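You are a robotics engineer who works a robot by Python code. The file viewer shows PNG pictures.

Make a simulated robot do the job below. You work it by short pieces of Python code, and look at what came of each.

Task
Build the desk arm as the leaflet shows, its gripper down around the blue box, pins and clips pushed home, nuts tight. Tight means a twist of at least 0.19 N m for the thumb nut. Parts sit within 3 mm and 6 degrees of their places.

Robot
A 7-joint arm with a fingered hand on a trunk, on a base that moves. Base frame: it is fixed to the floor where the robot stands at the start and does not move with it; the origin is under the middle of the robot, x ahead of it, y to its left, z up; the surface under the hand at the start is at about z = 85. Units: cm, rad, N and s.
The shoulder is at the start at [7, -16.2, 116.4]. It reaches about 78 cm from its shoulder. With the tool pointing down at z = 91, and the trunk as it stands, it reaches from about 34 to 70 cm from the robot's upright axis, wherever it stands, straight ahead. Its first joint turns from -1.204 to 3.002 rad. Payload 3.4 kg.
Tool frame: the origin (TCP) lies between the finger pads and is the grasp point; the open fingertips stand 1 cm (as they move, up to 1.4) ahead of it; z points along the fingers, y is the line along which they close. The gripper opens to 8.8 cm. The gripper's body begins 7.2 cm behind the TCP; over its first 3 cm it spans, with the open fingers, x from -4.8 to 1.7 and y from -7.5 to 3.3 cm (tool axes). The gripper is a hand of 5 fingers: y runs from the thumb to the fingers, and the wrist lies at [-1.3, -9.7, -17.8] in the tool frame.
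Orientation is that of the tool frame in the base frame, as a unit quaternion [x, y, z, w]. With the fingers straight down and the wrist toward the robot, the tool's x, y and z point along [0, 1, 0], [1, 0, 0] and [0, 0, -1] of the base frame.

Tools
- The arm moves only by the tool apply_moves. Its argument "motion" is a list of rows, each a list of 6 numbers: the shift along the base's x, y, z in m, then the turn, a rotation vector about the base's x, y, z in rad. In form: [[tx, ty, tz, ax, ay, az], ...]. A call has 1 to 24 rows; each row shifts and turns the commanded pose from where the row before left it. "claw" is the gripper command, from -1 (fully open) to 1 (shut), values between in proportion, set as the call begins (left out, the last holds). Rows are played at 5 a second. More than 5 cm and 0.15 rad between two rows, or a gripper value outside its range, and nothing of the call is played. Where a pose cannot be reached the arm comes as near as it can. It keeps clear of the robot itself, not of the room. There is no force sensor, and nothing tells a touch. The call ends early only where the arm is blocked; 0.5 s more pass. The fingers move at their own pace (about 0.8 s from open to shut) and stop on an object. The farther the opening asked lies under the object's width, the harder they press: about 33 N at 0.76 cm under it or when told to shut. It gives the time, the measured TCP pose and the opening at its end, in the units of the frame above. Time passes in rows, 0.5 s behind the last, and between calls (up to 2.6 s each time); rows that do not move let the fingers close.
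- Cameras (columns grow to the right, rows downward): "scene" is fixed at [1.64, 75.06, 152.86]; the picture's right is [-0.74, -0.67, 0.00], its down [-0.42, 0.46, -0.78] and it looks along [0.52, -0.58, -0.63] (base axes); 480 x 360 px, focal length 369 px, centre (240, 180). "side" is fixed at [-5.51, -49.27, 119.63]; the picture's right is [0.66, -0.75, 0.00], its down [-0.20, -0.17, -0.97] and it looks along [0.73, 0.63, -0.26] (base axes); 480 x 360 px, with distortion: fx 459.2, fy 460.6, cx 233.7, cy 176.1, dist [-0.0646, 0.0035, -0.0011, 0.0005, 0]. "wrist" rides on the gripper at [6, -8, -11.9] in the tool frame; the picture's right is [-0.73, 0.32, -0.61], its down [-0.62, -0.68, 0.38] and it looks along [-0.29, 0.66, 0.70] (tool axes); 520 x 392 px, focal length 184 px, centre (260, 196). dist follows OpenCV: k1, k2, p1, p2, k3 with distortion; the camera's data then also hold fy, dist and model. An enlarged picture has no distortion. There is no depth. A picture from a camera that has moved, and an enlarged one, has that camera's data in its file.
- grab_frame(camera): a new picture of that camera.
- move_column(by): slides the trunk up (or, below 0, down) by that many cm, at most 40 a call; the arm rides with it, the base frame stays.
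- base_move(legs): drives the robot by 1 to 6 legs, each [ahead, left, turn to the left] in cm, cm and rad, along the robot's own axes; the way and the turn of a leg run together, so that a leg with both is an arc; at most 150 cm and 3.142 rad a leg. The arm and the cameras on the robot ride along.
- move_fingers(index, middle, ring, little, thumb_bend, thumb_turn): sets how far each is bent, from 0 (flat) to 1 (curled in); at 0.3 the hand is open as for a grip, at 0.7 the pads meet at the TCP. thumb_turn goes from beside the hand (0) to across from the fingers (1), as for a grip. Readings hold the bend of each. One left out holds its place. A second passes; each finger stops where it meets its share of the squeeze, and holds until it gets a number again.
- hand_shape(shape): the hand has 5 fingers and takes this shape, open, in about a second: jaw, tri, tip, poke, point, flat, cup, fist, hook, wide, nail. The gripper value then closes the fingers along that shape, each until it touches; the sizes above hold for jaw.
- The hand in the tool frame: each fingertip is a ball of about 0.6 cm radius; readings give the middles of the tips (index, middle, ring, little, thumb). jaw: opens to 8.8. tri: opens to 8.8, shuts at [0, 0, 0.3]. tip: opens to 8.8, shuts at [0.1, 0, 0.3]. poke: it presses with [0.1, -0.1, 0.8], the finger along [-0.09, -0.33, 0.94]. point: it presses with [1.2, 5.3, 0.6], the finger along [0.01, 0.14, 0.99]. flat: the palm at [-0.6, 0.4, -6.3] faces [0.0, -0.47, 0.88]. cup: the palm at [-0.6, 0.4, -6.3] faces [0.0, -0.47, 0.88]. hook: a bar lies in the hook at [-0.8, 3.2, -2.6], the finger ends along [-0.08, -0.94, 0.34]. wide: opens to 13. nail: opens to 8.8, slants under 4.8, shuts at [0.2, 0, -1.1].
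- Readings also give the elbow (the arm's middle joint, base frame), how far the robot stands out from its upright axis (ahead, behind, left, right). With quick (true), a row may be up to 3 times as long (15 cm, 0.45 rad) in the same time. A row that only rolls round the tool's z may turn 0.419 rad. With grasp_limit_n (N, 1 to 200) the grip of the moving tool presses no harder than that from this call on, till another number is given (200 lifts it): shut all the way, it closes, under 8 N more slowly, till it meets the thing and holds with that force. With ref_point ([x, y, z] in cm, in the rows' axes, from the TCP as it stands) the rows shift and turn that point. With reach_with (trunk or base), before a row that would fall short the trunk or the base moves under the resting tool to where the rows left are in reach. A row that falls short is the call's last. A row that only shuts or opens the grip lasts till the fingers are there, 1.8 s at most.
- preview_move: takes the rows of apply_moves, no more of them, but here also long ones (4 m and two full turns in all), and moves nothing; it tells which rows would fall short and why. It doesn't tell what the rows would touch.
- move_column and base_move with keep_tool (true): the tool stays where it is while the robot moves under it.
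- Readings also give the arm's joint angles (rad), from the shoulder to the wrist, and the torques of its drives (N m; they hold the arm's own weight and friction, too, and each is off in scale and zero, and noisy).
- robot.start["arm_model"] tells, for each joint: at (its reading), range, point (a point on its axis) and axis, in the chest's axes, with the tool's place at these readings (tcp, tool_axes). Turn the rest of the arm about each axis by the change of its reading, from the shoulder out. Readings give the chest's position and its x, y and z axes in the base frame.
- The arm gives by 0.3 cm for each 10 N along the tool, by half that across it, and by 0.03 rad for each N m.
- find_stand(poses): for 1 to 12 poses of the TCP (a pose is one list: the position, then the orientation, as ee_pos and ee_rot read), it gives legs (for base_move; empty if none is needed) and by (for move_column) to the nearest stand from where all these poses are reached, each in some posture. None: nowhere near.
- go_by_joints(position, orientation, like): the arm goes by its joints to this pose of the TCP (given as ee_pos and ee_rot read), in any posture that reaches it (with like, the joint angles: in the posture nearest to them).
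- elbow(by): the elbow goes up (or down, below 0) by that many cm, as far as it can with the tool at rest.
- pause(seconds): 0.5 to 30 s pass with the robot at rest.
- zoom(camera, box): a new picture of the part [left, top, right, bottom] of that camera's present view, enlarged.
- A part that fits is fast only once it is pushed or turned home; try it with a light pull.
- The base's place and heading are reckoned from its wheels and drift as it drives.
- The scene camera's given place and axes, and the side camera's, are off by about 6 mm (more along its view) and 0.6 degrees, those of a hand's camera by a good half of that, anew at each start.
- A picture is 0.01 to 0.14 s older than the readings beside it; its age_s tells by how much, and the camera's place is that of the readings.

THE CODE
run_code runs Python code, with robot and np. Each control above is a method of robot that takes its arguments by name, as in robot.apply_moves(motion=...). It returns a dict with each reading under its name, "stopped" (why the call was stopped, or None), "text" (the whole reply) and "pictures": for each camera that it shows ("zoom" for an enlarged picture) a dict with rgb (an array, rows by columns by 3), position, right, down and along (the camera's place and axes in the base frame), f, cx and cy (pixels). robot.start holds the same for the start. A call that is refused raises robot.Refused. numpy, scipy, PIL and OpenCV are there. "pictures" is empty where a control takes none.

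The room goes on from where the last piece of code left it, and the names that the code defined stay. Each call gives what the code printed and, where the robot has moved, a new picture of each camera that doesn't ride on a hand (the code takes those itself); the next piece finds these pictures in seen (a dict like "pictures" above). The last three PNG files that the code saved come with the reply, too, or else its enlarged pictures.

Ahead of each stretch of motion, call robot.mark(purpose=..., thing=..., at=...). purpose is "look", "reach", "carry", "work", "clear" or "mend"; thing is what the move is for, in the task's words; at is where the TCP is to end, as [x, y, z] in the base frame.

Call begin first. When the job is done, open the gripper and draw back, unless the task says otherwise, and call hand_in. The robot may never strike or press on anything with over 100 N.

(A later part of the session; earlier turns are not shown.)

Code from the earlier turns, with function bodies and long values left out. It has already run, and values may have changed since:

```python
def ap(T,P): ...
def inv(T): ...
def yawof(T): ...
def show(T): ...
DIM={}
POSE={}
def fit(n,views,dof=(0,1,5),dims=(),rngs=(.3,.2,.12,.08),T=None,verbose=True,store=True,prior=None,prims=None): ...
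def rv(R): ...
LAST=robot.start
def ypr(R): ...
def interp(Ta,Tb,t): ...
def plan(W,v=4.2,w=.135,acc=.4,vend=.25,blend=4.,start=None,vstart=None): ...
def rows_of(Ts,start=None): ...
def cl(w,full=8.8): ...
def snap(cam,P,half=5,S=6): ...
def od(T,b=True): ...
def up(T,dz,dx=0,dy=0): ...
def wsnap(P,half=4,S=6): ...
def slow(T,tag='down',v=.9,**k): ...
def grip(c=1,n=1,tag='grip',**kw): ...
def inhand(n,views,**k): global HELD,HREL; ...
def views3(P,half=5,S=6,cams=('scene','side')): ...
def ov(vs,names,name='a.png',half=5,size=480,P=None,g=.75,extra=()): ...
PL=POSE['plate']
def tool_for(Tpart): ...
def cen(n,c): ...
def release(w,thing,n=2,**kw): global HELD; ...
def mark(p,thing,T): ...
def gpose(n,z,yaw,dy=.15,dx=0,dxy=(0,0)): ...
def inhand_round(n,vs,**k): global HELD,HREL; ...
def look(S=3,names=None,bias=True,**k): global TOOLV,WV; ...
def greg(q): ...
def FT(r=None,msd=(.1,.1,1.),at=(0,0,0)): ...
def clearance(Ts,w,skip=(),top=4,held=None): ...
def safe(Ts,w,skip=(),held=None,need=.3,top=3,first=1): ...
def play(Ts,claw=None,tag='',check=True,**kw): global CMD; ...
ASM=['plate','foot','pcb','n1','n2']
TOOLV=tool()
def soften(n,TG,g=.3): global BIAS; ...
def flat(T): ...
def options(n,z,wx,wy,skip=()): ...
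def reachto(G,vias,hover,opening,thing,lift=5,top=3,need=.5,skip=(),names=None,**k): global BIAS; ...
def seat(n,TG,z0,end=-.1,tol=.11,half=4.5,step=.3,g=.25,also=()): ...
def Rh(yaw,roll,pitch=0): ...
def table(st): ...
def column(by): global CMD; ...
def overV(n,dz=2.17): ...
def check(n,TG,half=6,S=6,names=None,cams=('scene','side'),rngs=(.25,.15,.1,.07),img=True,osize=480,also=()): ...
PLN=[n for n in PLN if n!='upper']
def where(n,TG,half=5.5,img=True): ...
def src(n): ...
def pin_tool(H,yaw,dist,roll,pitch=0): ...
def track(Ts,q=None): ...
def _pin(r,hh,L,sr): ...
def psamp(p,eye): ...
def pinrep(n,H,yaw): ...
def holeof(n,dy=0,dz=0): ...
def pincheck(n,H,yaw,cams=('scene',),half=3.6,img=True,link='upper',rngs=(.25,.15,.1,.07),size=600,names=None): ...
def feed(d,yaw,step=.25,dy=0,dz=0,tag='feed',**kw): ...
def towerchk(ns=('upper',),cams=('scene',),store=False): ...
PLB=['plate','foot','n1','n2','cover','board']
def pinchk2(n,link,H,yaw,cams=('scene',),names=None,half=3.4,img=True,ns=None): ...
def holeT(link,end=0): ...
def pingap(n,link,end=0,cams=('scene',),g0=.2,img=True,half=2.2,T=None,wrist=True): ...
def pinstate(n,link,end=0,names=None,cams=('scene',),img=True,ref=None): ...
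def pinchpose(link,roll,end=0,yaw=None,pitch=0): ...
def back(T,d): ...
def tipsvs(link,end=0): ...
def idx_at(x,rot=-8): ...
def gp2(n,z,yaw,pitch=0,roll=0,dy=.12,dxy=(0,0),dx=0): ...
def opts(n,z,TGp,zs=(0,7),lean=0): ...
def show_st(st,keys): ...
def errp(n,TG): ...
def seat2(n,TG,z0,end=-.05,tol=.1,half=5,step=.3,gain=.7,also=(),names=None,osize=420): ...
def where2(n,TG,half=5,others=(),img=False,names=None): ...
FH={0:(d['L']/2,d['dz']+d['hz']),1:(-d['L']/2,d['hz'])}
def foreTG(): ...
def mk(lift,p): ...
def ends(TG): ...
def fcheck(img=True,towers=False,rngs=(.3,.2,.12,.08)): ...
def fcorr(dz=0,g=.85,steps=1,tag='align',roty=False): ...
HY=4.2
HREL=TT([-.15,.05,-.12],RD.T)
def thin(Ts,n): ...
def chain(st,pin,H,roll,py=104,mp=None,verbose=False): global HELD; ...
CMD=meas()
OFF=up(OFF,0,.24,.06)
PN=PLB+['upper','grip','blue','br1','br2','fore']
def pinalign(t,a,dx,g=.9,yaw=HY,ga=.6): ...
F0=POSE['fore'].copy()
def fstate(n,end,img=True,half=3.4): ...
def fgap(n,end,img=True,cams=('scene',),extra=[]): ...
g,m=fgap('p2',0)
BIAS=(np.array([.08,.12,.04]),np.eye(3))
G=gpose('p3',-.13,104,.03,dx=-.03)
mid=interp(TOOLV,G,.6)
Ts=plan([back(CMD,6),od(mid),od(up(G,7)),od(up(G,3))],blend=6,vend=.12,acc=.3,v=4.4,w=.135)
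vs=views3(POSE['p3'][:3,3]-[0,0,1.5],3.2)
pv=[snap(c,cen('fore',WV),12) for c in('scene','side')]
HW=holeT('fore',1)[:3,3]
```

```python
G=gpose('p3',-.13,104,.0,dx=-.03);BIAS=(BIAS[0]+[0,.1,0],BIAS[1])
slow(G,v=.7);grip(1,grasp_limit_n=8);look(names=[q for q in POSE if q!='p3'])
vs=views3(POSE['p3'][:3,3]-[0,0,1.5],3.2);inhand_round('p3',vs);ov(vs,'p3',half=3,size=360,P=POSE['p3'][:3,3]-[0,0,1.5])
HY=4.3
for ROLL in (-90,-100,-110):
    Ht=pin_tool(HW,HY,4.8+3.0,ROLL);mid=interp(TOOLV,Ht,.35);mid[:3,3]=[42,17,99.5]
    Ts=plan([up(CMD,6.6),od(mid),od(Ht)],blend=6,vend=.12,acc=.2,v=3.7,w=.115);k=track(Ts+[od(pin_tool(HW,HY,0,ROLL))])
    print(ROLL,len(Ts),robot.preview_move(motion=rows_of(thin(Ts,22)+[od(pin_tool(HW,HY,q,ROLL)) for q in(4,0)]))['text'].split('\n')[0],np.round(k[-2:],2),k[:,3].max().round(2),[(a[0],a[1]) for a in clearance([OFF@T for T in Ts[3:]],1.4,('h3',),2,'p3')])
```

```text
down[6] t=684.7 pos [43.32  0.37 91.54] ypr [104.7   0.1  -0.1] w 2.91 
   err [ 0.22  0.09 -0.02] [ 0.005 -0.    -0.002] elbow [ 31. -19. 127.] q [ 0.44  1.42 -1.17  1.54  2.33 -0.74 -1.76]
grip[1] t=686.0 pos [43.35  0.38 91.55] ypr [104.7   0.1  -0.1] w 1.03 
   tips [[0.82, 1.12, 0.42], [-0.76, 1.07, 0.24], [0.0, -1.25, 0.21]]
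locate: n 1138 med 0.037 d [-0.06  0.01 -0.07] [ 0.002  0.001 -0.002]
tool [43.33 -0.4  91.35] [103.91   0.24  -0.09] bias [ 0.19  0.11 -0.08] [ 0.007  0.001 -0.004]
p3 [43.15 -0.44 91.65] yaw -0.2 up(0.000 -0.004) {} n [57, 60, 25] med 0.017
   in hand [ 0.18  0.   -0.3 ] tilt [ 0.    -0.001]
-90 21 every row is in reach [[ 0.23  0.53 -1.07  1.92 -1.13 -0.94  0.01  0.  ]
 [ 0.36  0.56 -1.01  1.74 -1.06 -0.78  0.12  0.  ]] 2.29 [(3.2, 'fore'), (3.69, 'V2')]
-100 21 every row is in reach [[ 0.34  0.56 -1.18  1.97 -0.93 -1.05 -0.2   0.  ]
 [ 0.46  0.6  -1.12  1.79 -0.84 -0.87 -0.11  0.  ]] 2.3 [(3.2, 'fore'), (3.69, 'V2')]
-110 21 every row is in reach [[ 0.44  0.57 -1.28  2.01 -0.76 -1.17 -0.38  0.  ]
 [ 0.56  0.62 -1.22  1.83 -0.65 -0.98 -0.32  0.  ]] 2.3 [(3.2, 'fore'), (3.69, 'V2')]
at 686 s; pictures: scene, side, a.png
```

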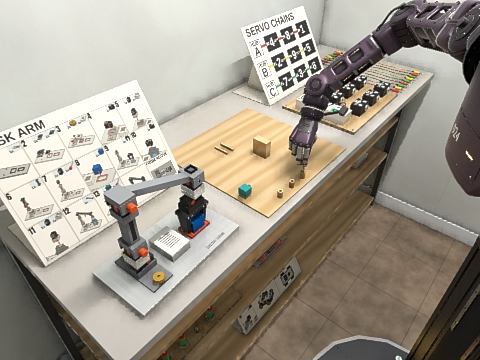

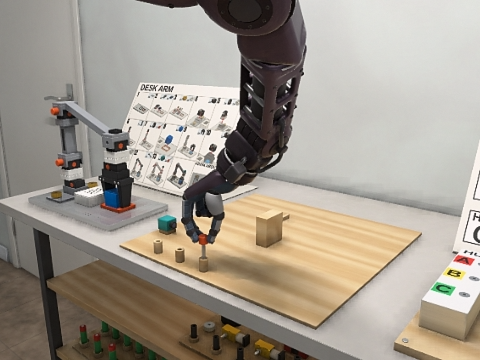

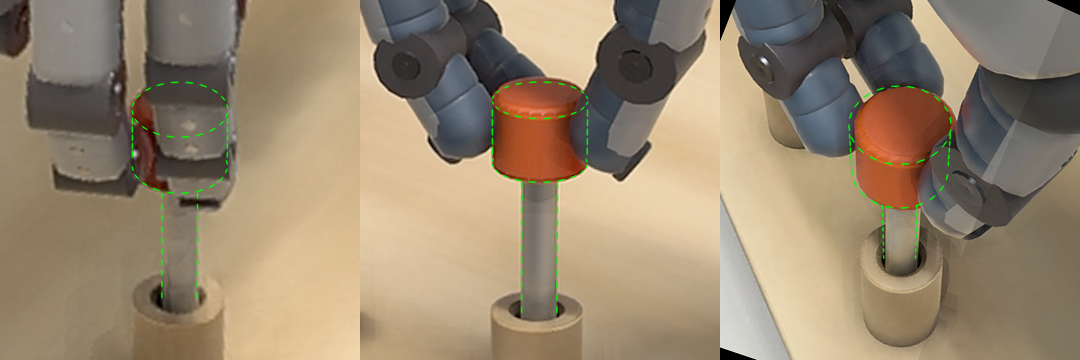

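```python
ROLL=-100;HREL[:3,3]=[-.05,0,-.14];BIAS=(np.array([.05,.12,.03]),np.eye(3))
Ht=pin_tool(HW,HY,4.8+3.0,ROLL);mid=interp(TOOLV,Ht,.35);mid[:3,3]=[42,17,99.5]
Ts=plan([up(CMD,6.6),od(mid),od(Ht)],blend=6,vend=.12,acc=.2,v=3.7,w=.115)
mark('carry','wrist pin',pin_tool(HW,HY,0,ROLL))
play(Ts,tag='carry')
vs,t,a=pincheck('p3',HW,HY,link='fore',names=PN,rngs=(.4,.3,.2,.12,.08))
```

```text
carry[21] t=690.6 pos [ 40.11  33.9  101.55] ypr [ 95.1 -10.  -90.2] w 1.00 
   err [ 0.26  0.05 -0.17] [ 0.    -0.003  0.002] elbow [ 27.  -3. 108.] q [ 0.33  0.56 -1.18  1.95 -0.95 -1.04 -0.18]
locate: n 930 med 0.021 d [-0.08  0.04  0.23] [-0.     0.007 -0.001]
tool [ 40.47  33.18 101.65] [ 94.45  -9.97 -89.8 ] bias [0.18 0.08 0.06] [0.    0.004 0.002]
p3 [40.27 33.12 101.49] yaw 92.7 up(-0.998 -0.055) {} n [83, 40] med 0.009
   in hand [ 0.16 -0.02 -0.2 ] tilt [ 0.018 -0.021]
   tip-hole [-2.962 -0.215 -0.294] head underside [-7.74  -0.122 -0.195] axis yaw,pitch deg [-1.12 -1.19]
   F [ 1.1  2.9 -2.6] M [ 0.2   0.37 -0.52] [[0.79, 0.97, 0.32], [-0.69, 0.94, 0.32], [-0.02, -1.15, 0.23]]
at 691 s; pictures: scene, side, a.png
```

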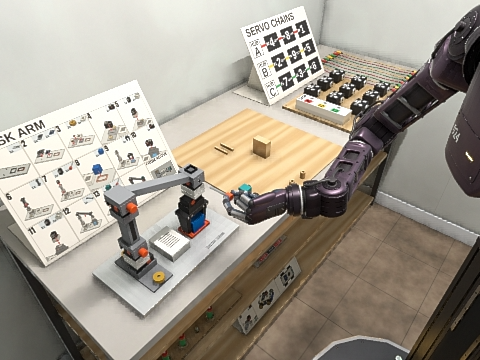

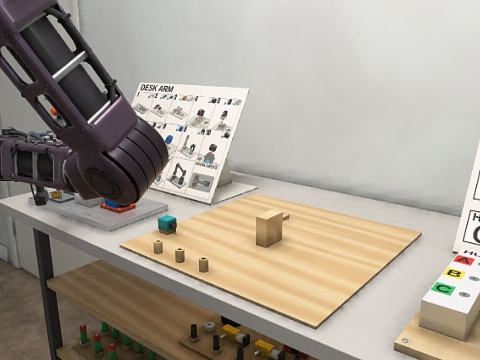

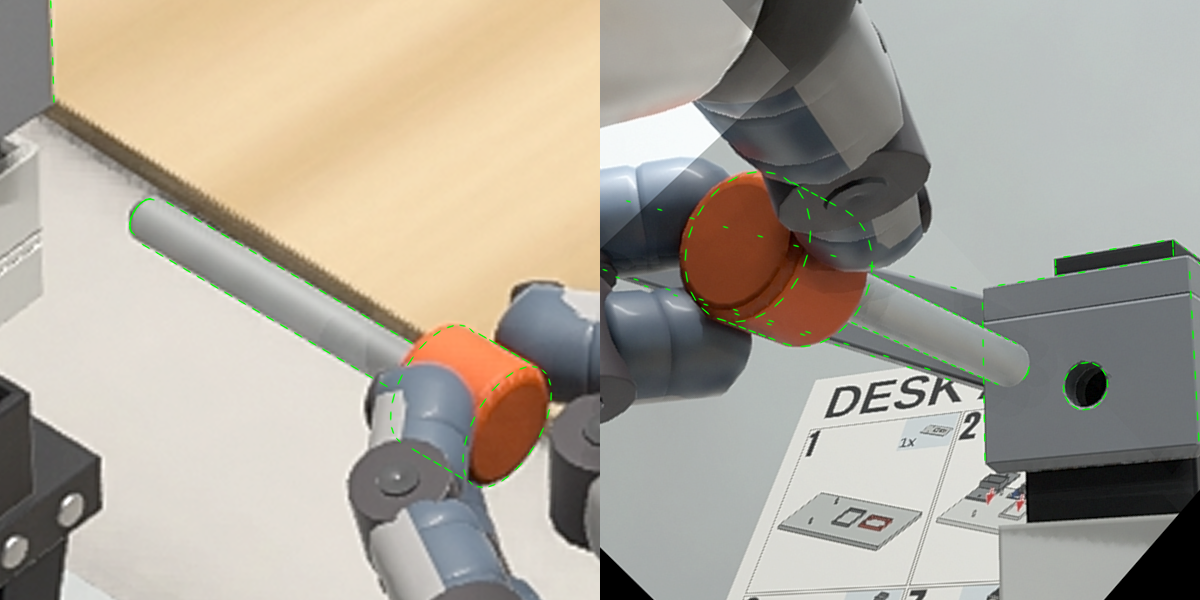

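```python
pinalign(t,a,-.75,yaw=HY,ga=.8)
vs,t,a=pincheck('p3',HW,HY,link='fore',names=PN,img=False)
mark('work','wrist pin',pin_tool(HW,HY,0,ROLL))
pinalign(t,a,-.28,g=.85,yaw=HY)
vs,t,a=pincheck('p3',HW,HY,link='fore',names=PN)
```

```text
align[5] t=692.0 pos [ 42.27  34.25 101.91] ypr [ 96.  -10.1 -90.8] w 1.04 
   err [0.23 0.11 0.02] [-0.002  0.004  0.003] elbow [ 28.  -3. 108.] q [ 0.37  0.58 -1.16  1.92 -0.93 -0.98 -0.16]
locate: n 905 med 0.020 d [-0.02 -0.01  0.12] [ 0.004  0.001 -0.002]
tool [ 42.69  33.46 101.89] [ 95.19  -9.89 -90.71] bias [0.21 0.1  0.14] [0.002 0.005 0.002]
p3 [42.48 33.43 101.75] yaw 94.2 up(-0.997 -0.071) {} n [82, 38] med 0.006
   in hand [ 0.15  0.01 -0.22] tilt [ 0.019 -0.013]
   tip-hole [-0.732  0.02   0.102] head underside [-5.512  0.037  0.087] axis yaw,pitch deg [-0.21  0.19]
   F [ 0.9  3.7 -3. ] M [ 0.27  0.35 -0.62] [[0.79, 0.97, 0.32], [-0.76, 0.82, 0.37], [0.11, -1.16, 0.17]]
align[1] t=692.8 pos [ 42.7   34.14 101.84] ypr [ 95.9 -10.  -90.9] w 1.04 
   err [ 0.21 -0.02  0.04] [0.001 0.001 0.003] elbow [ 28.  -3. 109.] q [ 0.38  0.59 -1.18  1.9  -0.92 -0.98 -0.14]
locate: n 904 med 0.021 d [-0.02  0.13  0.15] [ 0.     0.002 -0.002]
tool [ 43.12  33.49 101.86] [ 95.17  -9.93 -90.85] bias [0.19 0.11 0.19] [0.002 0.003 0.002]
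p3 [42.95 33.48 101.75] yaw 94.1 up(-0.997 -0.072) {} n [81, 40] med 0.010
   in hand [ 0.1   0.03 -0.17] tilt [ 0.019 -0.016]
   tip-hole [-0.263  0.039  0.103] head underside [-5.043  0.055  0.093] axis yaw,pitch deg [-0.19  0.12]
   F [ 0.6  1.1 -2.4] M [ 0.31  0.37 -0.24] [[0.79, 0.97, 0.32], [-0.76, 0.94, 0.33], [-0.02, -1.05, 0.24]]
at 693 s; pictures: scene, side, t.png, a.png
```

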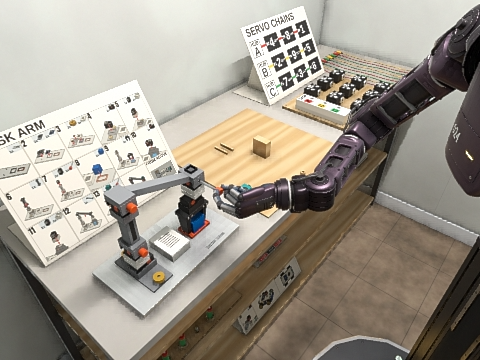

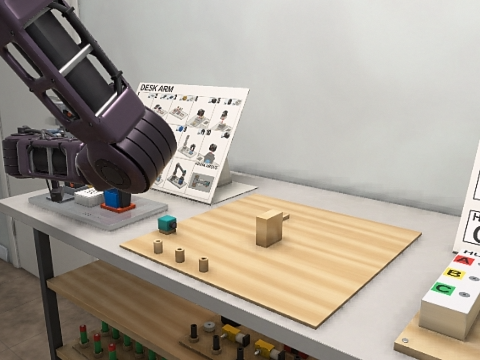

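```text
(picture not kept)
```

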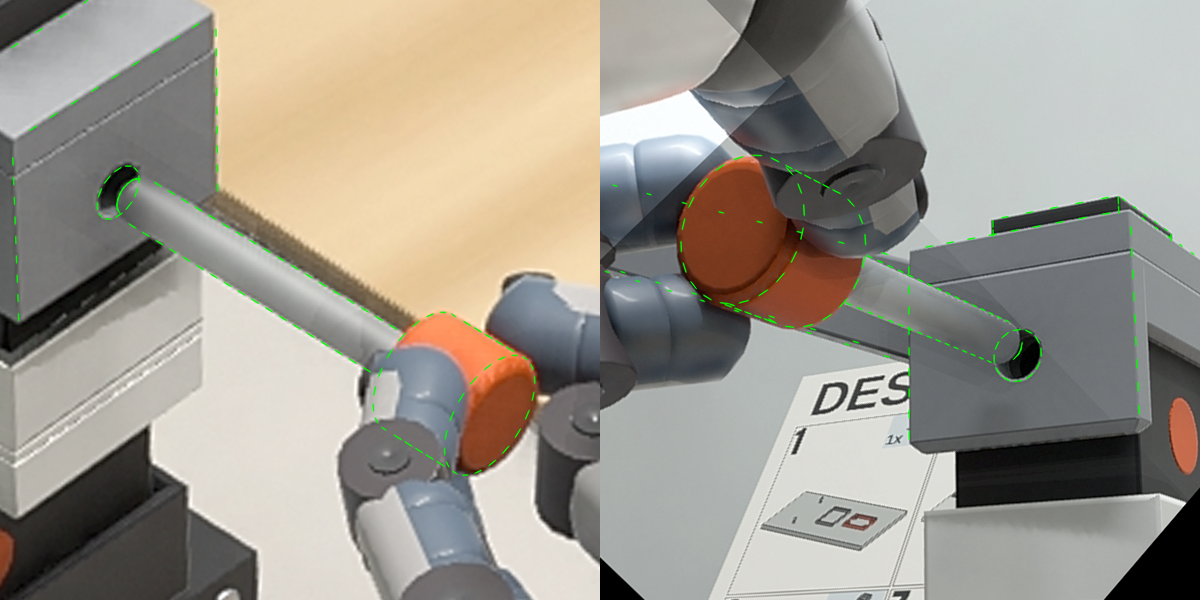

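```python
feed(.1,HY,.2,dy=-.04,dz=-.085)
vs,t,a=pincheck('p3',HW,HY,link='fore',names=PN,img=False)
F0=POSE['fore'].copy()
if np.hypot(t[1],t[2])<.075:
    feed(-t[0]+.35,HY,.2,dy=-.4*t[1],dz=-.4*t[2])
    t,a=fstate('p3',1)
```

```text
feed[1] t=693.5 pos [ 42.71  34.29 101.78] ypr [ 95.9 -10.  -90.7] w 1.04 
   err [0.12 0.16 0.06] [-0.     0.005  0.001] elbow [ 28.  -3. 109.] q [ 0.38  0.59 -1.18  1.9  -0.92 -0.98 -0.13]
locate: n 905 med 0.021 d [ 0.05 -0.05  0.16] [ 0.002 -0.001  0.   ]
tool [ 43.21  33.45 101.8 ] [ 95.2   -9.89 -90.77] bias [0.18 0.1  0.22] [0.002 0.004 0.002]
p3 [43.04 33.45 101.70] yaw 94.2 up(-0.997 -0.072) {} n [81, 39] med 0.009
   in hand [ 0.1   0.03 -0.17] tilt [ 0.019 -0.015]
   tip-hole [-0.175 -0.     0.043] head underside [-4.955  0.013  0.035] axis yaw,pitch deg [-0.16  0.11]
   F [ 0.1  2.2 -2.5] M [ 0.21  0.37 -0.52] [[0.79, 0.97, 0.32], [-0.76, 0.94, 0.33], [-0.02, -1.05, 0.24]]
feed[3] t=694.7 pos [ 43.25  34.19 101.74] ypr [ 95.9 -10.  -90.7] w 1.04 
   err [0.14 0.01 0.04] [-0.     0.005  0.001] elbow [ 28.  -3. 109.] q [ 0.39  0.59 -1.17  1.88 -0.92 -0.96 -0.13]
locate: n 840 med 0.022 d [0.03 0.17 0.14] [ 0.003 -0.001  0.   ]
tool [ 43.72  33.57 101.74] [ 95.18  -9.89 -90.77] 
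   hole moved [0.007 0.015 0.011] deg [0.05 0.08 0.09]
p3 [43.52 33.54 101.62] yaw 94.2 up(-0.997 -0.071) {} n [69, 34] med 0.009
   in hand [ 0.11  0.   -0.21] tilt [ 0.02  -0.009]
   tip-hole [ 0.301  0.031 -0.002] head underside [-4.479  0.05  -0.041] axis yaw,pitch deg [-0.22  0.46]
   F [ 0.7  4.6 -3. ] M [ 0.19  0.34 -0.81] [[0.79, 0.97, 0.32], [-0.76, 0.94, 0.33], [-0.02, -1.05, 0.24]]
at 695 s; pictures: scene, side, t.png, a.png
```

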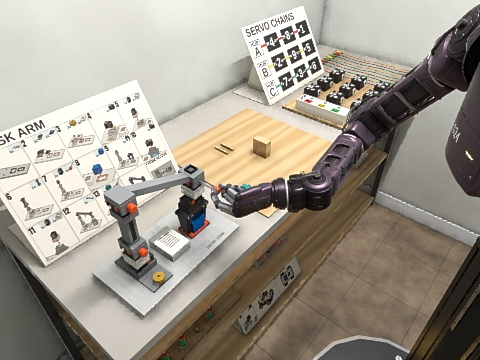

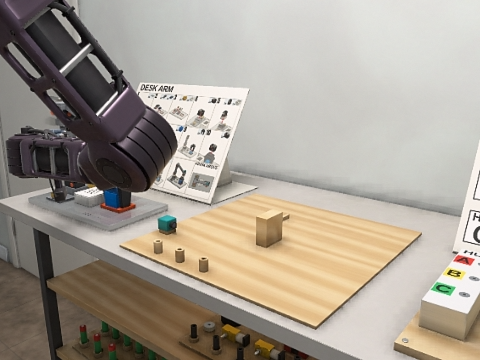

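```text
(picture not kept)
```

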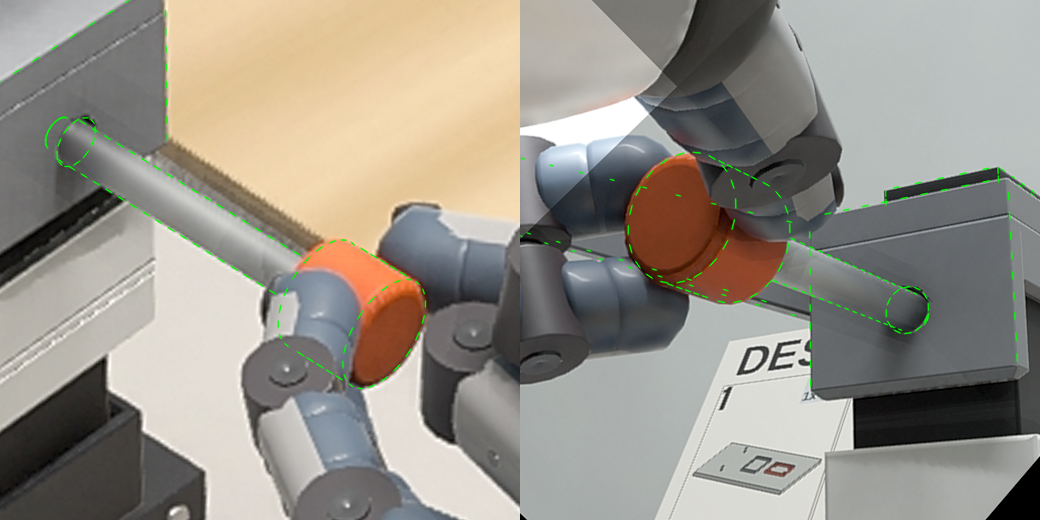

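```python
feed(.6,HY,.15,dy=-.06,dz=.02)
t,a=fstate('p3',1)
```

```text
feed[4] t=695.9 pos [ 43.94  34.2  101.75] ypr [ 95.9 -10.  -90.7] w 1.03 
   err [0.23 0.03 0.03] [-0.     0.005  0.001] elbow [ 29.  -3. 109.] q [ 0.4   0.59 -1.16  1.87 -0.92 -0.95 -0.12]
locate: n 836 med 0.021 d [-0.05  0.13  0.04] [ 0.002 -0.001  0.   ]
tool [ 44.33  33.53 101.65] [ 95.18  -9.9  -90.78] 
   hole moved [0.012 0.012 0.009] deg [0.05 0.07 0.09]
p3 [44.10 33.45 101.58] yaw 94.2 up(-0.997 -0.075) {} n [68, 34] med 0.006
   in hand [ 0.08 -0.04 -0.24] tilt [ 0.016 -0.01 ]
   tip-hole [ 0.875 -0.071 -0.055] head underside [-3.905 -0.072 -0.086] axis yaw,pitch deg [0.01 0.37]
   F [ 0.9  4.8 -2.9] M [ 0.23  0.33 -0.79] [[0.69, 0.96, 0.31], [-0.76, 0.94, 0.33], [-0.24, -1.14, 0.19]]
at 696 s; pictures: scene, side, a.png
```

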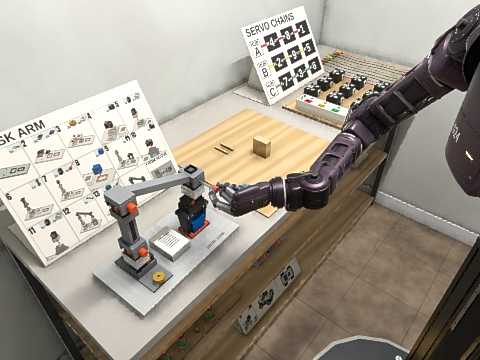

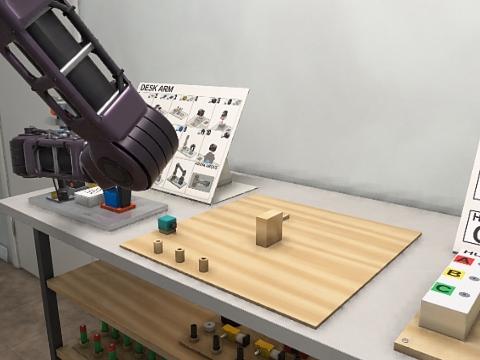

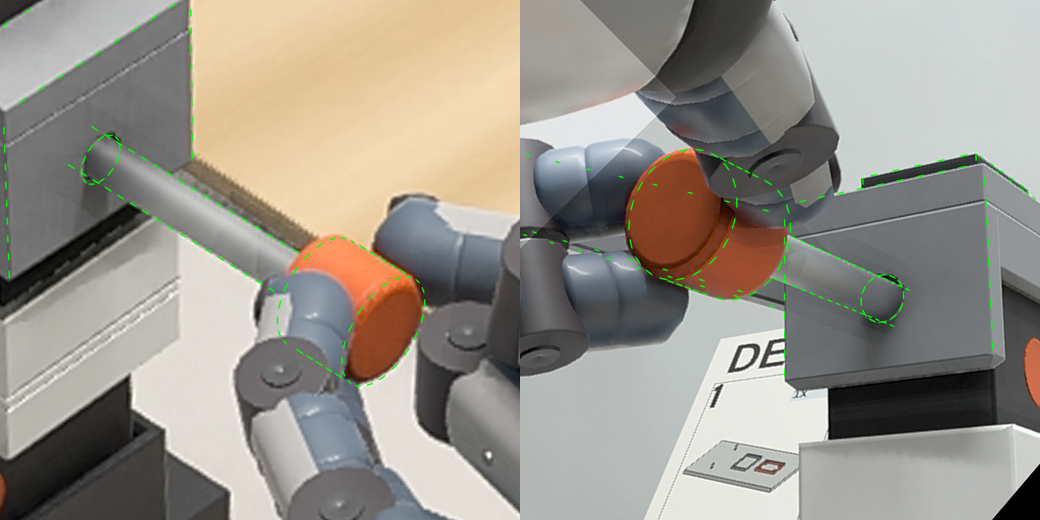

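```python
feed(1.6,HY,.27,dy=.04,dz=.04)
t,a=fstate('p3',1,img=False)
if (holeT('fore',1)[:3,3]-HW)@PL[:3,0]<.15:
    feed(1.5,HY,.25)
    t,a=fstate('p3',1)
```

```text
feed[6] t=697.4 pos [ 45.48  34.51 101.66] ypr [ 95.9 -10.  -90.7] w 1.03 
   err [ 0.18  0.16 -0.1 ] [-0.     0.005  0.001] elbow [ 29.  -2. 109.] q [ 0.42  0.6  -1.15  1.83 -0.9  -0.91 -0.1 ]
locate: n 826 med 0.020 d [-0.02  0.03  0.14] [ 0.003 -0.002 -0.001]
tool [ 45.91  33.73 101.66] [ 95.13  -9.89 -90.82] 
   hole moved [0.016 0.024 0.017] deg [0.04 0.1  0.1 ]
p3 [45.72 33.68 101.64] yaw 93.8 up(-0.997 -0.080) {} n [54, 20] med 0.020
   in hand [ 0.03 -0.03 -0.19] tilt [ 0.011 -0.005]
   tip-hole [2.499 0.051 0.028] head underside [-2.281  0.028 -0.027] axis yaw,pitch deg [0.28 0.66]
   F [ 0.2  3.4 -2.9] M [ 0.26  0.32 -0.75] [[0.69, 0.96, 0.31], [-0.76, 0.94, 0.33], [-0.11, -1.26, 0.25]]
feed[6] t=699.1 pos [ 46.93  34.57 101.78] ypr [ 95.9 -10.  -90.7] w 0.92 
   err [0.14 0.09 0.02] [-0.     0.005  0.001] elbow [ 30.  -2. 109.] q [ 0.44  0.6  -1.14  1.8  -0.89 -0.87 -0.09]
locate: n 826 med 0.020 d [0.05 0.02 0.1 ] [ 0.003 -0.002  0.   ]
tool [ 47.43  33.76 101.74] [ 95.18  -9.89 -90.81] 
   hole moved [0.01  0.016 0.016] deg [0.04 0.09 0.1 ]
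p3 [47.28 33.72 101.69] yaw 100.4 up(-0.995 -0.079) {} n [38, 8] med 0.017
   in hand [ 0.06 -0.02 -0.16] tilt [-0.    -0.084]
   tip-hole [ 4.051 -0.027 -0.405] head underside [-0.718 -0.045 -0.075] axis yaw,pitch deg [ 0.22 -3.96]
   F [-0.1  2.1 -2.3] M [ 0.2   0.37 -0.53] [[0.69, 0.96, 0.31], [-0.76, 0.94, 0.33], [0.06, -1.1, 0.16]]
at 699 s; pictures: scene, side, t.png, a.png
```

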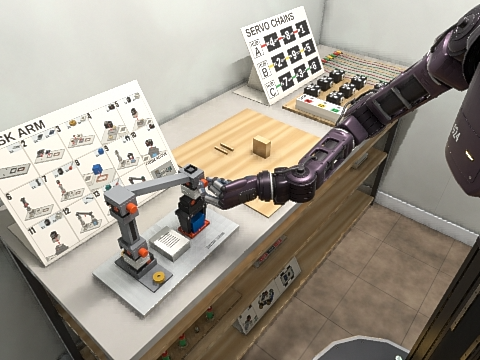

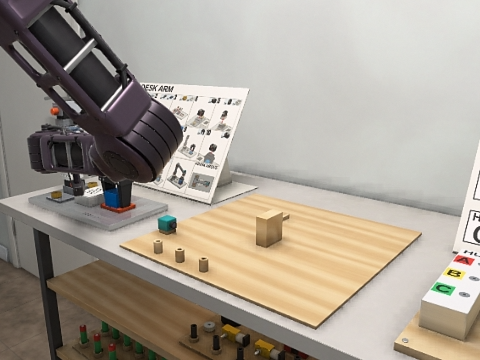

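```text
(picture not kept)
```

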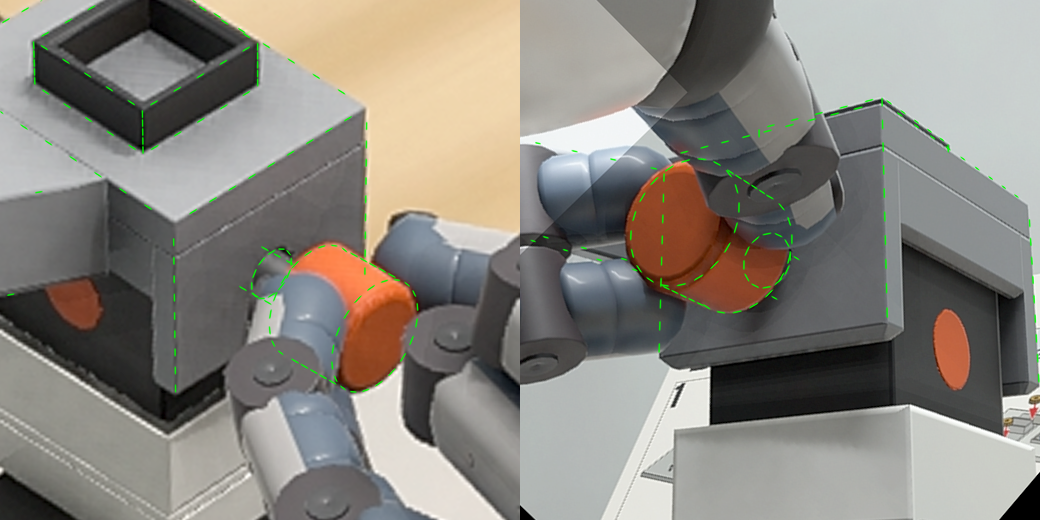

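```python
feed(.5,HY,.17);g,m=fgap('p3',1,img=False)
if m[0]<.15:
    feed(g+.1,HY,.15);g,m=fgap('p3',1)
```

```text
feed[3] t=700.0 pos [ 47.46  34.59 101.75] ypr [ 95.9 -10.  -90.7] w 0.86 
   err [ 0.17  0.07 -0.01] [-0.     0.005  0.001] elbow [ 30.  -2. 109.] q [ 0.45  0.6  -1.13  1.78 -0.88 -0.86 -0.08]
locate: n 826 med 0.019 d [-0.02  0.08  0.1 ] [ 0.003 -0.002 -0.   ]
tool [ 47.89  33.83 101.71] [ 95.16  -9.88 -90.83] 
   hole moved [0.024 0.032 0.01 ] deg [ 0.06 -0.01  0.14]
   view gap 0.26 (score 20)   view gap 0.24 (score 14)  => gap 0.24
   F [-0.1  2.9 -2.7] M [ 0.26  0.31 -0.67] [[0.69, 0.96, 0.31], [-0.76, 0.94, 0.33], [0.06, -1.1, 0.16]]
feed[3] t=701.0 pos [ 47.87  34.54 101.91] ypr [ 95.9 -10.  -90.7] w 0.86 
   err [ 0.24 -0.01  0.15] [-0.     0.005  0.001] elbow [ 30.  -2. 110.] q [ 0.46  0.61 -1.13  1.78 -0.88 -0.85 -0.08]
locate: n 828 med 0.022 d [-0.08  0.14 -0.03] [ 0.003 -0.003 -0.001]
tool [ 48.24  33.83 101.74] [ 95.11  -9.87 -90.88] 
   hole moved [0.169 0.03  0.054] deg [-0.    0.15  0.61]
   view gap 0.04 (score 19)   view gap 0.02 (score 14)  => gap 0.04
   F [ 0.2  3.5 -2.9] M [ 0.29  0.32 -0.66] [[0.69, 0.96, 0.31], [-0.76, 0.94, 0.33], [0.06, -1.1, 0.16]]
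at 701 s; pictures: scene, side, t.png, a.png
```

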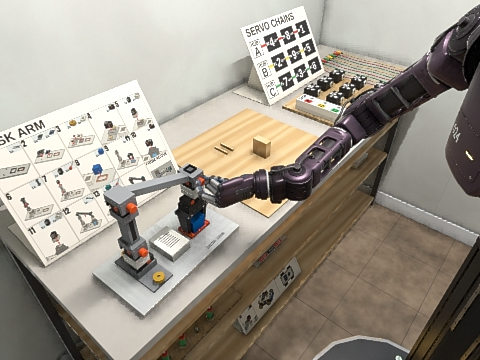

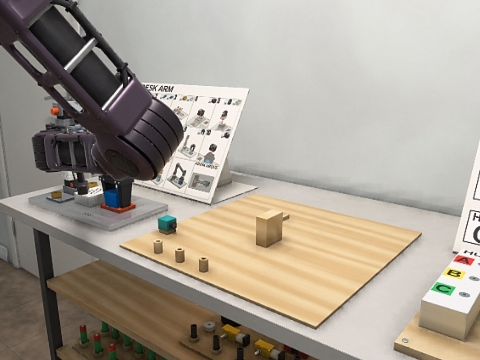

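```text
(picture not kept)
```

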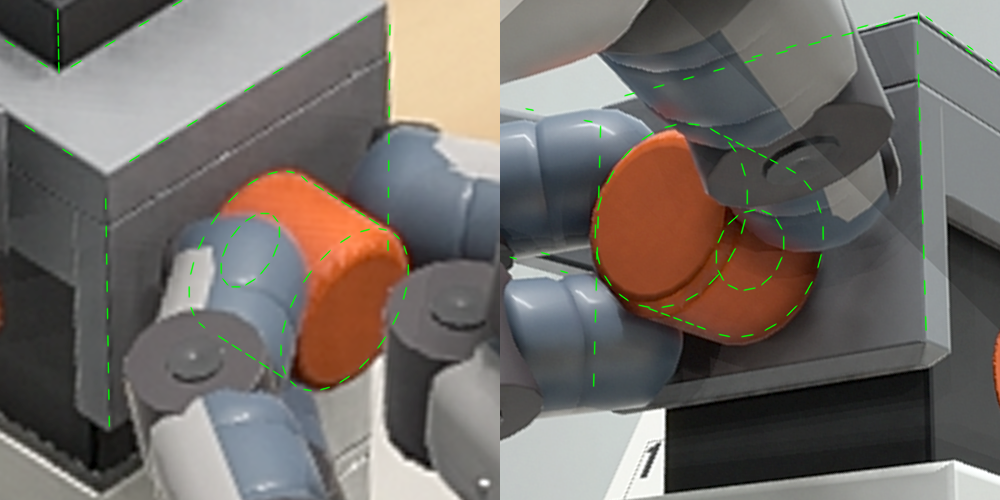

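```python
release(2.9,'wrist pin',n=1);ASM.append('p3')
g,m=fgap('p3',1,img=False)
yc=yawof(POSE['cam']);BIAS=(np.array([.12,.1,.05]),np.eye(3))
def camTG(dz=0):
    T=flat(POSE['fore']);T[:3,3]=ap(POSE['fore'],[0,-DIM['fore']['L']/2,DIM['fore']['bh']+DIM['fore']['kh']-DIM['cam']['z0']+dz]);return T
TG=camTG()
for roll in (0,8,15):
    G=gp2('cam',1.45,yc,0,roll,dy=.17);Hh=inv(G)@POSE['cam'];Hp=up(TG,3.2)@inv(Hh)
    mid=interp(TOOLV,G,.55);mid[:3,3]=[43,22,101]
    T1=plan([back(CMD,6),od(mid),od(up(G,8)),od(up(G,3.2))],blend=6,vend=.12,acc=.3,w=.145,v=4.6)
    T2=plan([od(up(G,15)),od(up(Hp,3,0,-6)),od(up(Hp,2)),od(Hp)],start=od(G),blend=6,vend=.12,acc=.3)
    k=track(T1+[od(G)]+T2+[od(up(Hp,-4))])
    print(roll,len(T1),robot.preview_move(motion=rows_of(thin(T1,12)+[od(G)]+thin(T2,9)+[od(up(Hp,-4))]))['text'][:150].split('\n')[0],np.round(k[len(T1)],2),np.round(k[-2],2),[(a[0],a[1]) for a in clearance([OFF@T for T in T1[2:]],3.9,(),2)],[(a[0],a[1]) for a in clearance(up(Hp,-3.2),3.9,(),2)])
vc=[snap(c,POSE['cam'][:3,3]+[0,0,1],3) for c in('scene','side')];ov(vc,'cam',half=3,size=480)
```

```text
open[1] t=702.5 pos [ 47.88  34.54 101.93] ypr [ 95.9 -10.  -90.7] w 2.96 
   tips [[0.67, 2.05, 0.39], [-0.74, 2.13, 0.27], [-0.02, -2.23, 0.23]]
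locate: n 821 med 0.019 d [-0.02  0.14 -0.04] [ 0.003 -0.002  0.   ]
tool [ 48.31  33.83 101.76] [ 95.18  -9.88 -90.81] 
   hole moved [0.075 0.021 0.008] deg [ 0.05 -0.06  0.3 ]
   view gap 0.06 (score 24)   view gap 0.04 (score 19)  => gap 0.06
   F [ 0.9  3.  -2.7] M [ 0.25  0.34 -0.52] [[0.67, 2.05, 0.39], [-0.74, 2.13, 0.27], [-0.02, -2.23, 0.23]]
0 21 would fall short: row 16, 17, 18, 19, 20, 21, 22, 23 (row 16: the arm would meet the robot's body; short by 3.5 cm and 0.0 rad; another posture of the [ 0.16 -0.13  0.35  1.67 -0.3  -1.14  0.2   0.  ] [ 0.57 -0.37  0.15  1.67 -0.65 -1.38  0.24  0.2 ] [(2.02, 'cam'), (4.49, 'p3')] [(1.24, 'fore'), (2.13, 'V2')]
8 21 every row is in reach [ 0.1  -0.01  0.3   1.69 -0.09 -1.12  0.31  0.  ] [ 0.55 -0.37  0.2   1.73 -0.53 -1.38  0.25  0.18] [(1.97, 'cam'), (4.51, 'p3')] [(1.24, 'fore'), (2.13, 'V2')]
15 22 every row is in reach [ 0.02  0.45 -0.13  1.69  0.16 -1.02  0.89  0.  ] [ 1.28  0.71 -1.42  1.77  0.69 -1.35  1.71  0.  ] [(1.89, 'cam'), (4.52, 'p3')] [(1.23, 'fore'), (2.08, 'V2')]
at 702 s; pictures: scene, side, t.png, a.png
```

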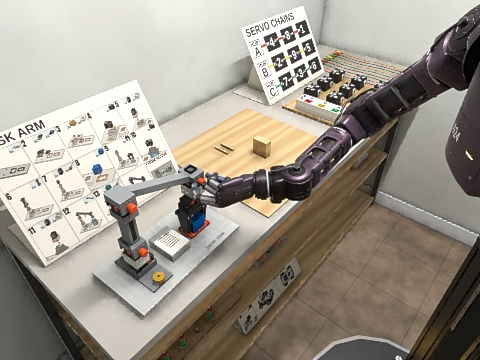

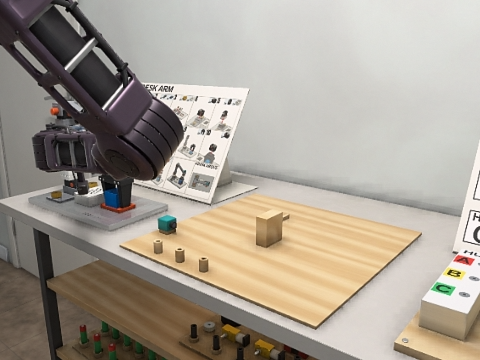

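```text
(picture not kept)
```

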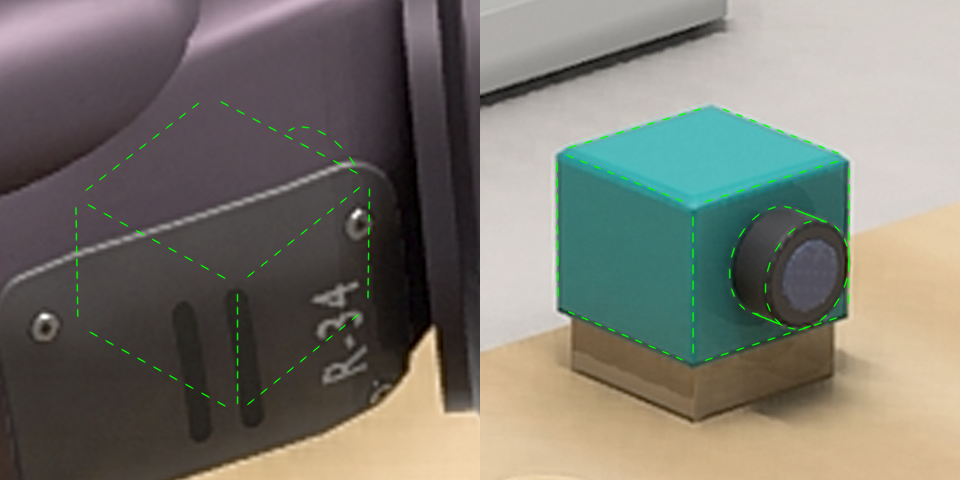

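```python
CR=15;G=gp2('cam',1.45,yc,0,CR,dy=.17);mid=interp(TOOLV,G,.55);mid[:3,3]=[43,22,101]
mark('reach','camera',G)
Ts=plan([back(CMD,6),od(mid),od(up(G,8)),od(up(G,3.4))],blend=6,vend=.12,acc=.3,w=.135,v=4.2);safe(Ts,3.9,(),need=.4,first=1)
play(Ts,claw=cl(3.9),tag='reach')
look(names=['plate','board','cam','h1','h2','h3','cover','grip','blue','foot','n1','br2','fore']);print('to go',np.round(G[:3,3]-TOOLV[:3,3],2))
vs=views3(cen('cam',WV),3.5);fit('cam',vs);ov(vs,'cam',half=3.5,size=420)
pv=[snap(c,cen('fore',WV),12) for c in('scene','side')];fit('fore',pv,dof=range(6),store=False)
```

```text
clear [(2.07, 'cam', 21, [-0.7, 2.6, 0.3]), (3.22, 'p3', 0, [-0.7, 2.6, 0.3]), (4.06, 'fore', 0, [0.7, 2.6, 0.3])]
reach[23] t=707.4 pos [50.46 17.87 91.52] ypr [ 1.6 -0.2 15.2] w 3.90 
   err [0.23 0.29 0.1 ] [ 0.003  0.004 -0.001] elbow [ 19.  -1. 104.] q [ 0.03  0.27  0.09  1.8   0.14 -1.18  0.63]
locate: n 399 med 0.018 d [-0.02 -0.13 -0.05] [ 0.002 -0.001 -0.002]
tool [50.69 16.87 91.34] [ 0.76 -0.14 15.3 ] bias [0.21 0.16 0.05] [ 0.005  0.003 -0.003]
to go [-0.1  -0.06 -3.4 ]
cam [50.43 16.90 86.19] yaw 1.1 up(0.000 0.000) {} n [86, 116, 61] med 0.011
fore [50.94 43.06 100.41] yaw 4.1 up(-0.001 0.002) {} n [208, 144] med 0.016
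at 707 s; pictures: scene, side, a.png
```

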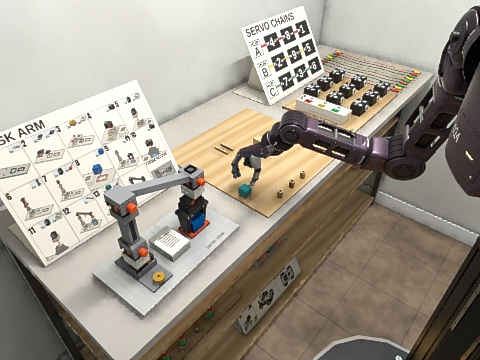

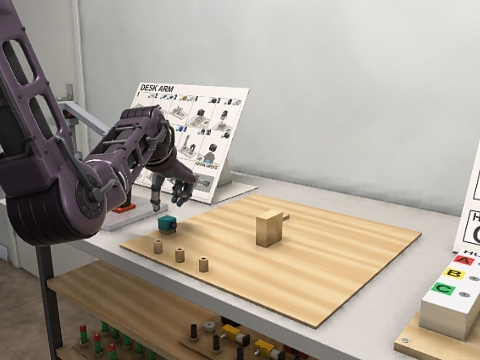

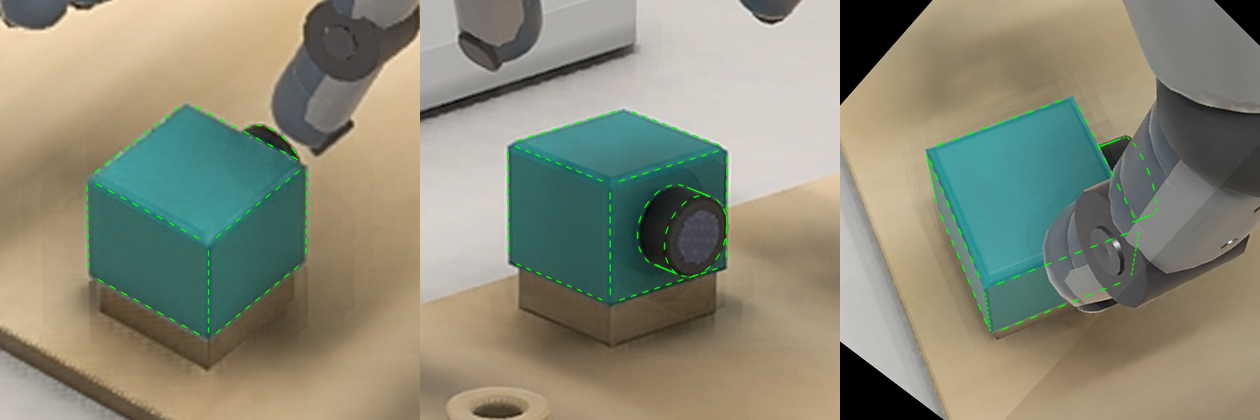

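```python
yc=yawof(POSE['cam']);G=gp2('cam',1.4,yc,0,CR,dy=.15)
if 'cam' in PLN: PLN.remove('cam')
slow(G,v=.75);grip(1,grasp_limit_n=10)
look(names=['plate','board','h1','h2','h3','cover','grip','blue','foot','n1','br2','fore']);vs=views3(cen('cam',WV),3.5);inhand('cam',vs);ov(vs,'cam',half=3.5,size=400)
fit('fore',pv,dof=range(6));TG=camTG();print(show(TG))
BIAS=(np.array([.15,.15,.05]),np.eye(3));Hp=tool_for(up(TG,3.4));print(np.round(Hp[:3,3],2),np.round(ypr(Hp[:3,:3]),1))
Ts=plan([up(CMD,14),od(up(Hp,3,0,-7)),od(up(Hp,2.2)),od(Hp)],blend=6,vend=.12,acc=.25,v=4.0,w=.12)
print(len(Ts),robot.preview_move(motion=rows_of(Ts+[od(up(Hp,-4.4))]))['text'].split('\n')[0]);safe(Ts,3,(),'cam',need=1.5,first=3);print(np.round(track(Ts)[::2],2))
```

```text
down[6] t=708.9 pos [50.28 17.7  87.99] ypr [ 2.   0.2 14.7] w 3.90 
   err [0.16 0.16 0.02] [-0.     0.     0.001] elbow [ 18.  -1. 104.] q [ 0.02  0.26  0.08  1.7   0.12 -1.05  0.62]
grip[1] t=710.6 pos [50.28 17.7  88.01] ypr [ 2.   0.2 14.7] w 2.09 
   tips [[0.79, 1.54, 0.31], [-0.71, 1.59, 0.34], [0.02, -1.79, 0.2]]
locate: n 270 med 0.015 d [ 0.03 -0.03 -0.04] [ 0.001  0.    -0.003]
tool [50.56 16.79 87.84] [ 1.14  0.17 14.78] bias [0.19 0.12 0.  ] [ 0.001  0.    -0.002]
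cam [50.40 16.92 86.21] yaw 3.5 up(-0.030 -0.010) {} n [82, 105, 32] med 0.022
   in hand [-0.29 -0.16  1.61] tilt [-0.027  0.245]
fore [50.94 43.06 100.41] yaw 4.1 up(-0.001 0.002) {} n [208, 144] med 0.016
[51.57 34.08 104.00] yaw 4.1 up(0.000 0.000)
[ 51.78  33.97 109.03] [ 1.6 -1.6 14.2]
14 every row is in reach
   clear [(3.35, 'fore', 10, [-0.9, 1.2, 1.2]), (4.67, 'V2', 10, [-1.3, -1.4, 1.2]), (5.18, 'p3', 10, [-0.0, -1.5, 1.5])]
[[ 0.02  0.26  0.08  1.73  0.13 -1.08  0.62  0.  ]
 [ 0.04  0.28  0.09  1.87  0.15 -1.25  0.63  0.  ]
 [ 0.18  0.73 -0.26  2.03  0.35 -1.38  1.12  0.  ]
 [ 0.79  1.01 -0.94  2.05  0.59 -1.38  1.55  0.  ]
 [ 1.31  0.92 -1.4   1.96  0.78 -1.38  1.7   0.  ]
 [ 1.4   0.75 -1.49  1.81  0.8  -1.38  1.75  0.  ]
 [ 1.37  0.7  -1.51  1.75  0.76 -1.36  1.77  0.  ]]
at 711 s; pictures: scene, side, a.png
```

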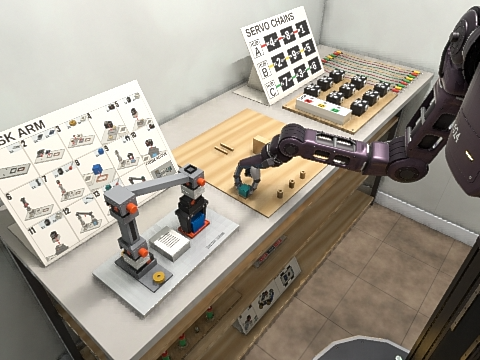

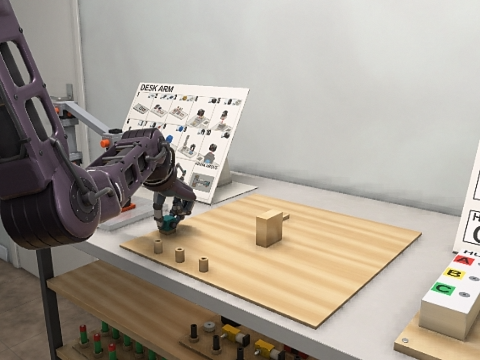

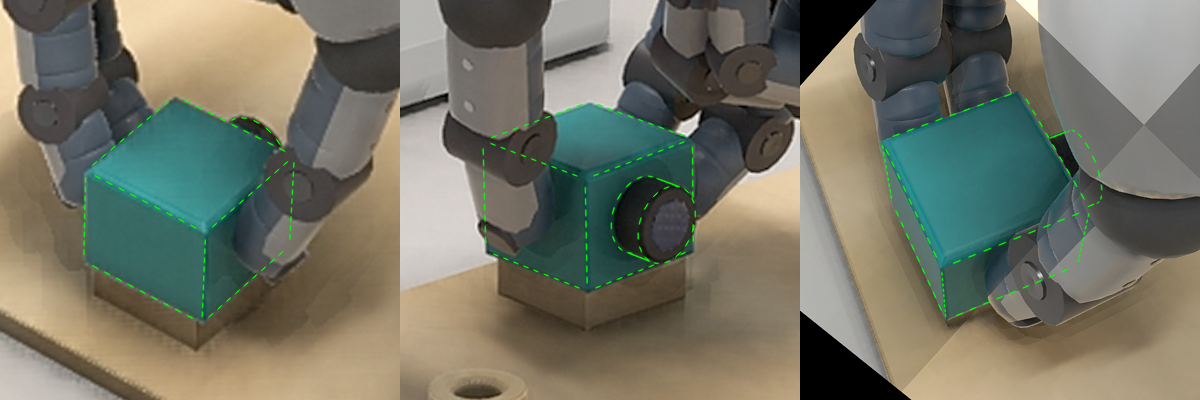

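```python
mark('carry','camera',tool_for(TG))
column(11)
Ts=plan([up(CMD,7),od(up(Hp,2.8,0,-7)),od(up(Hp,2.0)),od(Hp)],blend=6,vend=.12,acc=.25,v=3.2,w=.12)
print(len(Ts),robot.preview_move(motion=rows_of(Ts+[od(up(Hp,-4.4))]))['text'].split('\n')[0]);safe(Ts,3,(),'cam',need=1.5,first=2);print(np.round(track(Ts)[::2],2))
play(Ts,tag='carry')
PN=PLB+['upper','grip','blue','br1','br2','fore']
vs=check('cam',TG,4.5,6,names=PN,also=('fore',),osize=520,rngs=(.4,.25,.15,.1,.07))
```

```text
col t=712.5 pos [50.41 17.61 98.99] ypr [ 2.   0.2 14.7] w 2.08 
[-3.93, 13.12, 144.41] [0.29 0.07 0.02]
13 every row is in reach
   clear [(3.35, 'fore', 10, [-0.9, 1.2, 1.2]), (4.67, 'V2', 10, [-1.3, -1.4, 1.2]), (5.18, 'p3', 10, [-0.0, -1.5, 1.5])]
[[ 0.01  0.27  0.07  1.72  0.13 -1.07  0.63  0.  ]
 [ 0.03  0.29  0.08  1.84  0.15 -1.2   0.64  0.  ]
 [ 0.15  0.32 -0.02  1.9   0.13 -1.38  0.74  0.  ]
 [ 0.51  0.7  -0.66  1.85  0.34 -1.38  1.32  0.  ]
 [ 0.74  0.63 -0.92  1.72  0.38 -1.38  1.46  0.  ]
 [ 0.77  0.54 -0.95  1.61  0.34 -1.36  1.47  0.  ]
 [ 0.76  0.53 -0.96  1.59  0.33 -1.33  1.47  0.  ]]
carry[13] t=716.2 pos [ 51.26  34.8  109.1 ] ypr [ 2.4 -1.5 14.2] w 2.05 
   err [ 0.08  0.1  -0.01] [-0.001 -0.001  0.001] elbow [ 35.   3. 126.] q [ 0.77  0.53 -0.98  1.59  0.33 -1.33  1.48]
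locate: n 825 med 0.019 d [ 0.05 -0.07  0.04] [ 0.001 -0.001 -0.002]
tool [ 51.76  33.85 109.  ] [ 1.61 -1.46 14.2 ] bias [0.13 0.03 0.03] [-0.    -0.002 -0.   ]
cam [51.63 34.07 107.36] yaw 3.8 up(-0.020 -0.002) {} n [77, 108, 34] med 0.017
   in hand [-0.19 -0.08  1.65] tilt [-0.046  0.244]
   off target: xyz [ 0.061 -0.021  3.355] rot deg [ 0.01 -1.17 -0.27]
   tips [[0.79, 1.54, 0.31], [-0.71, 1.59, 0.34], [0.01, -1.84, 0.22]]
at 716 s; pictures: scene, side, a.png
```

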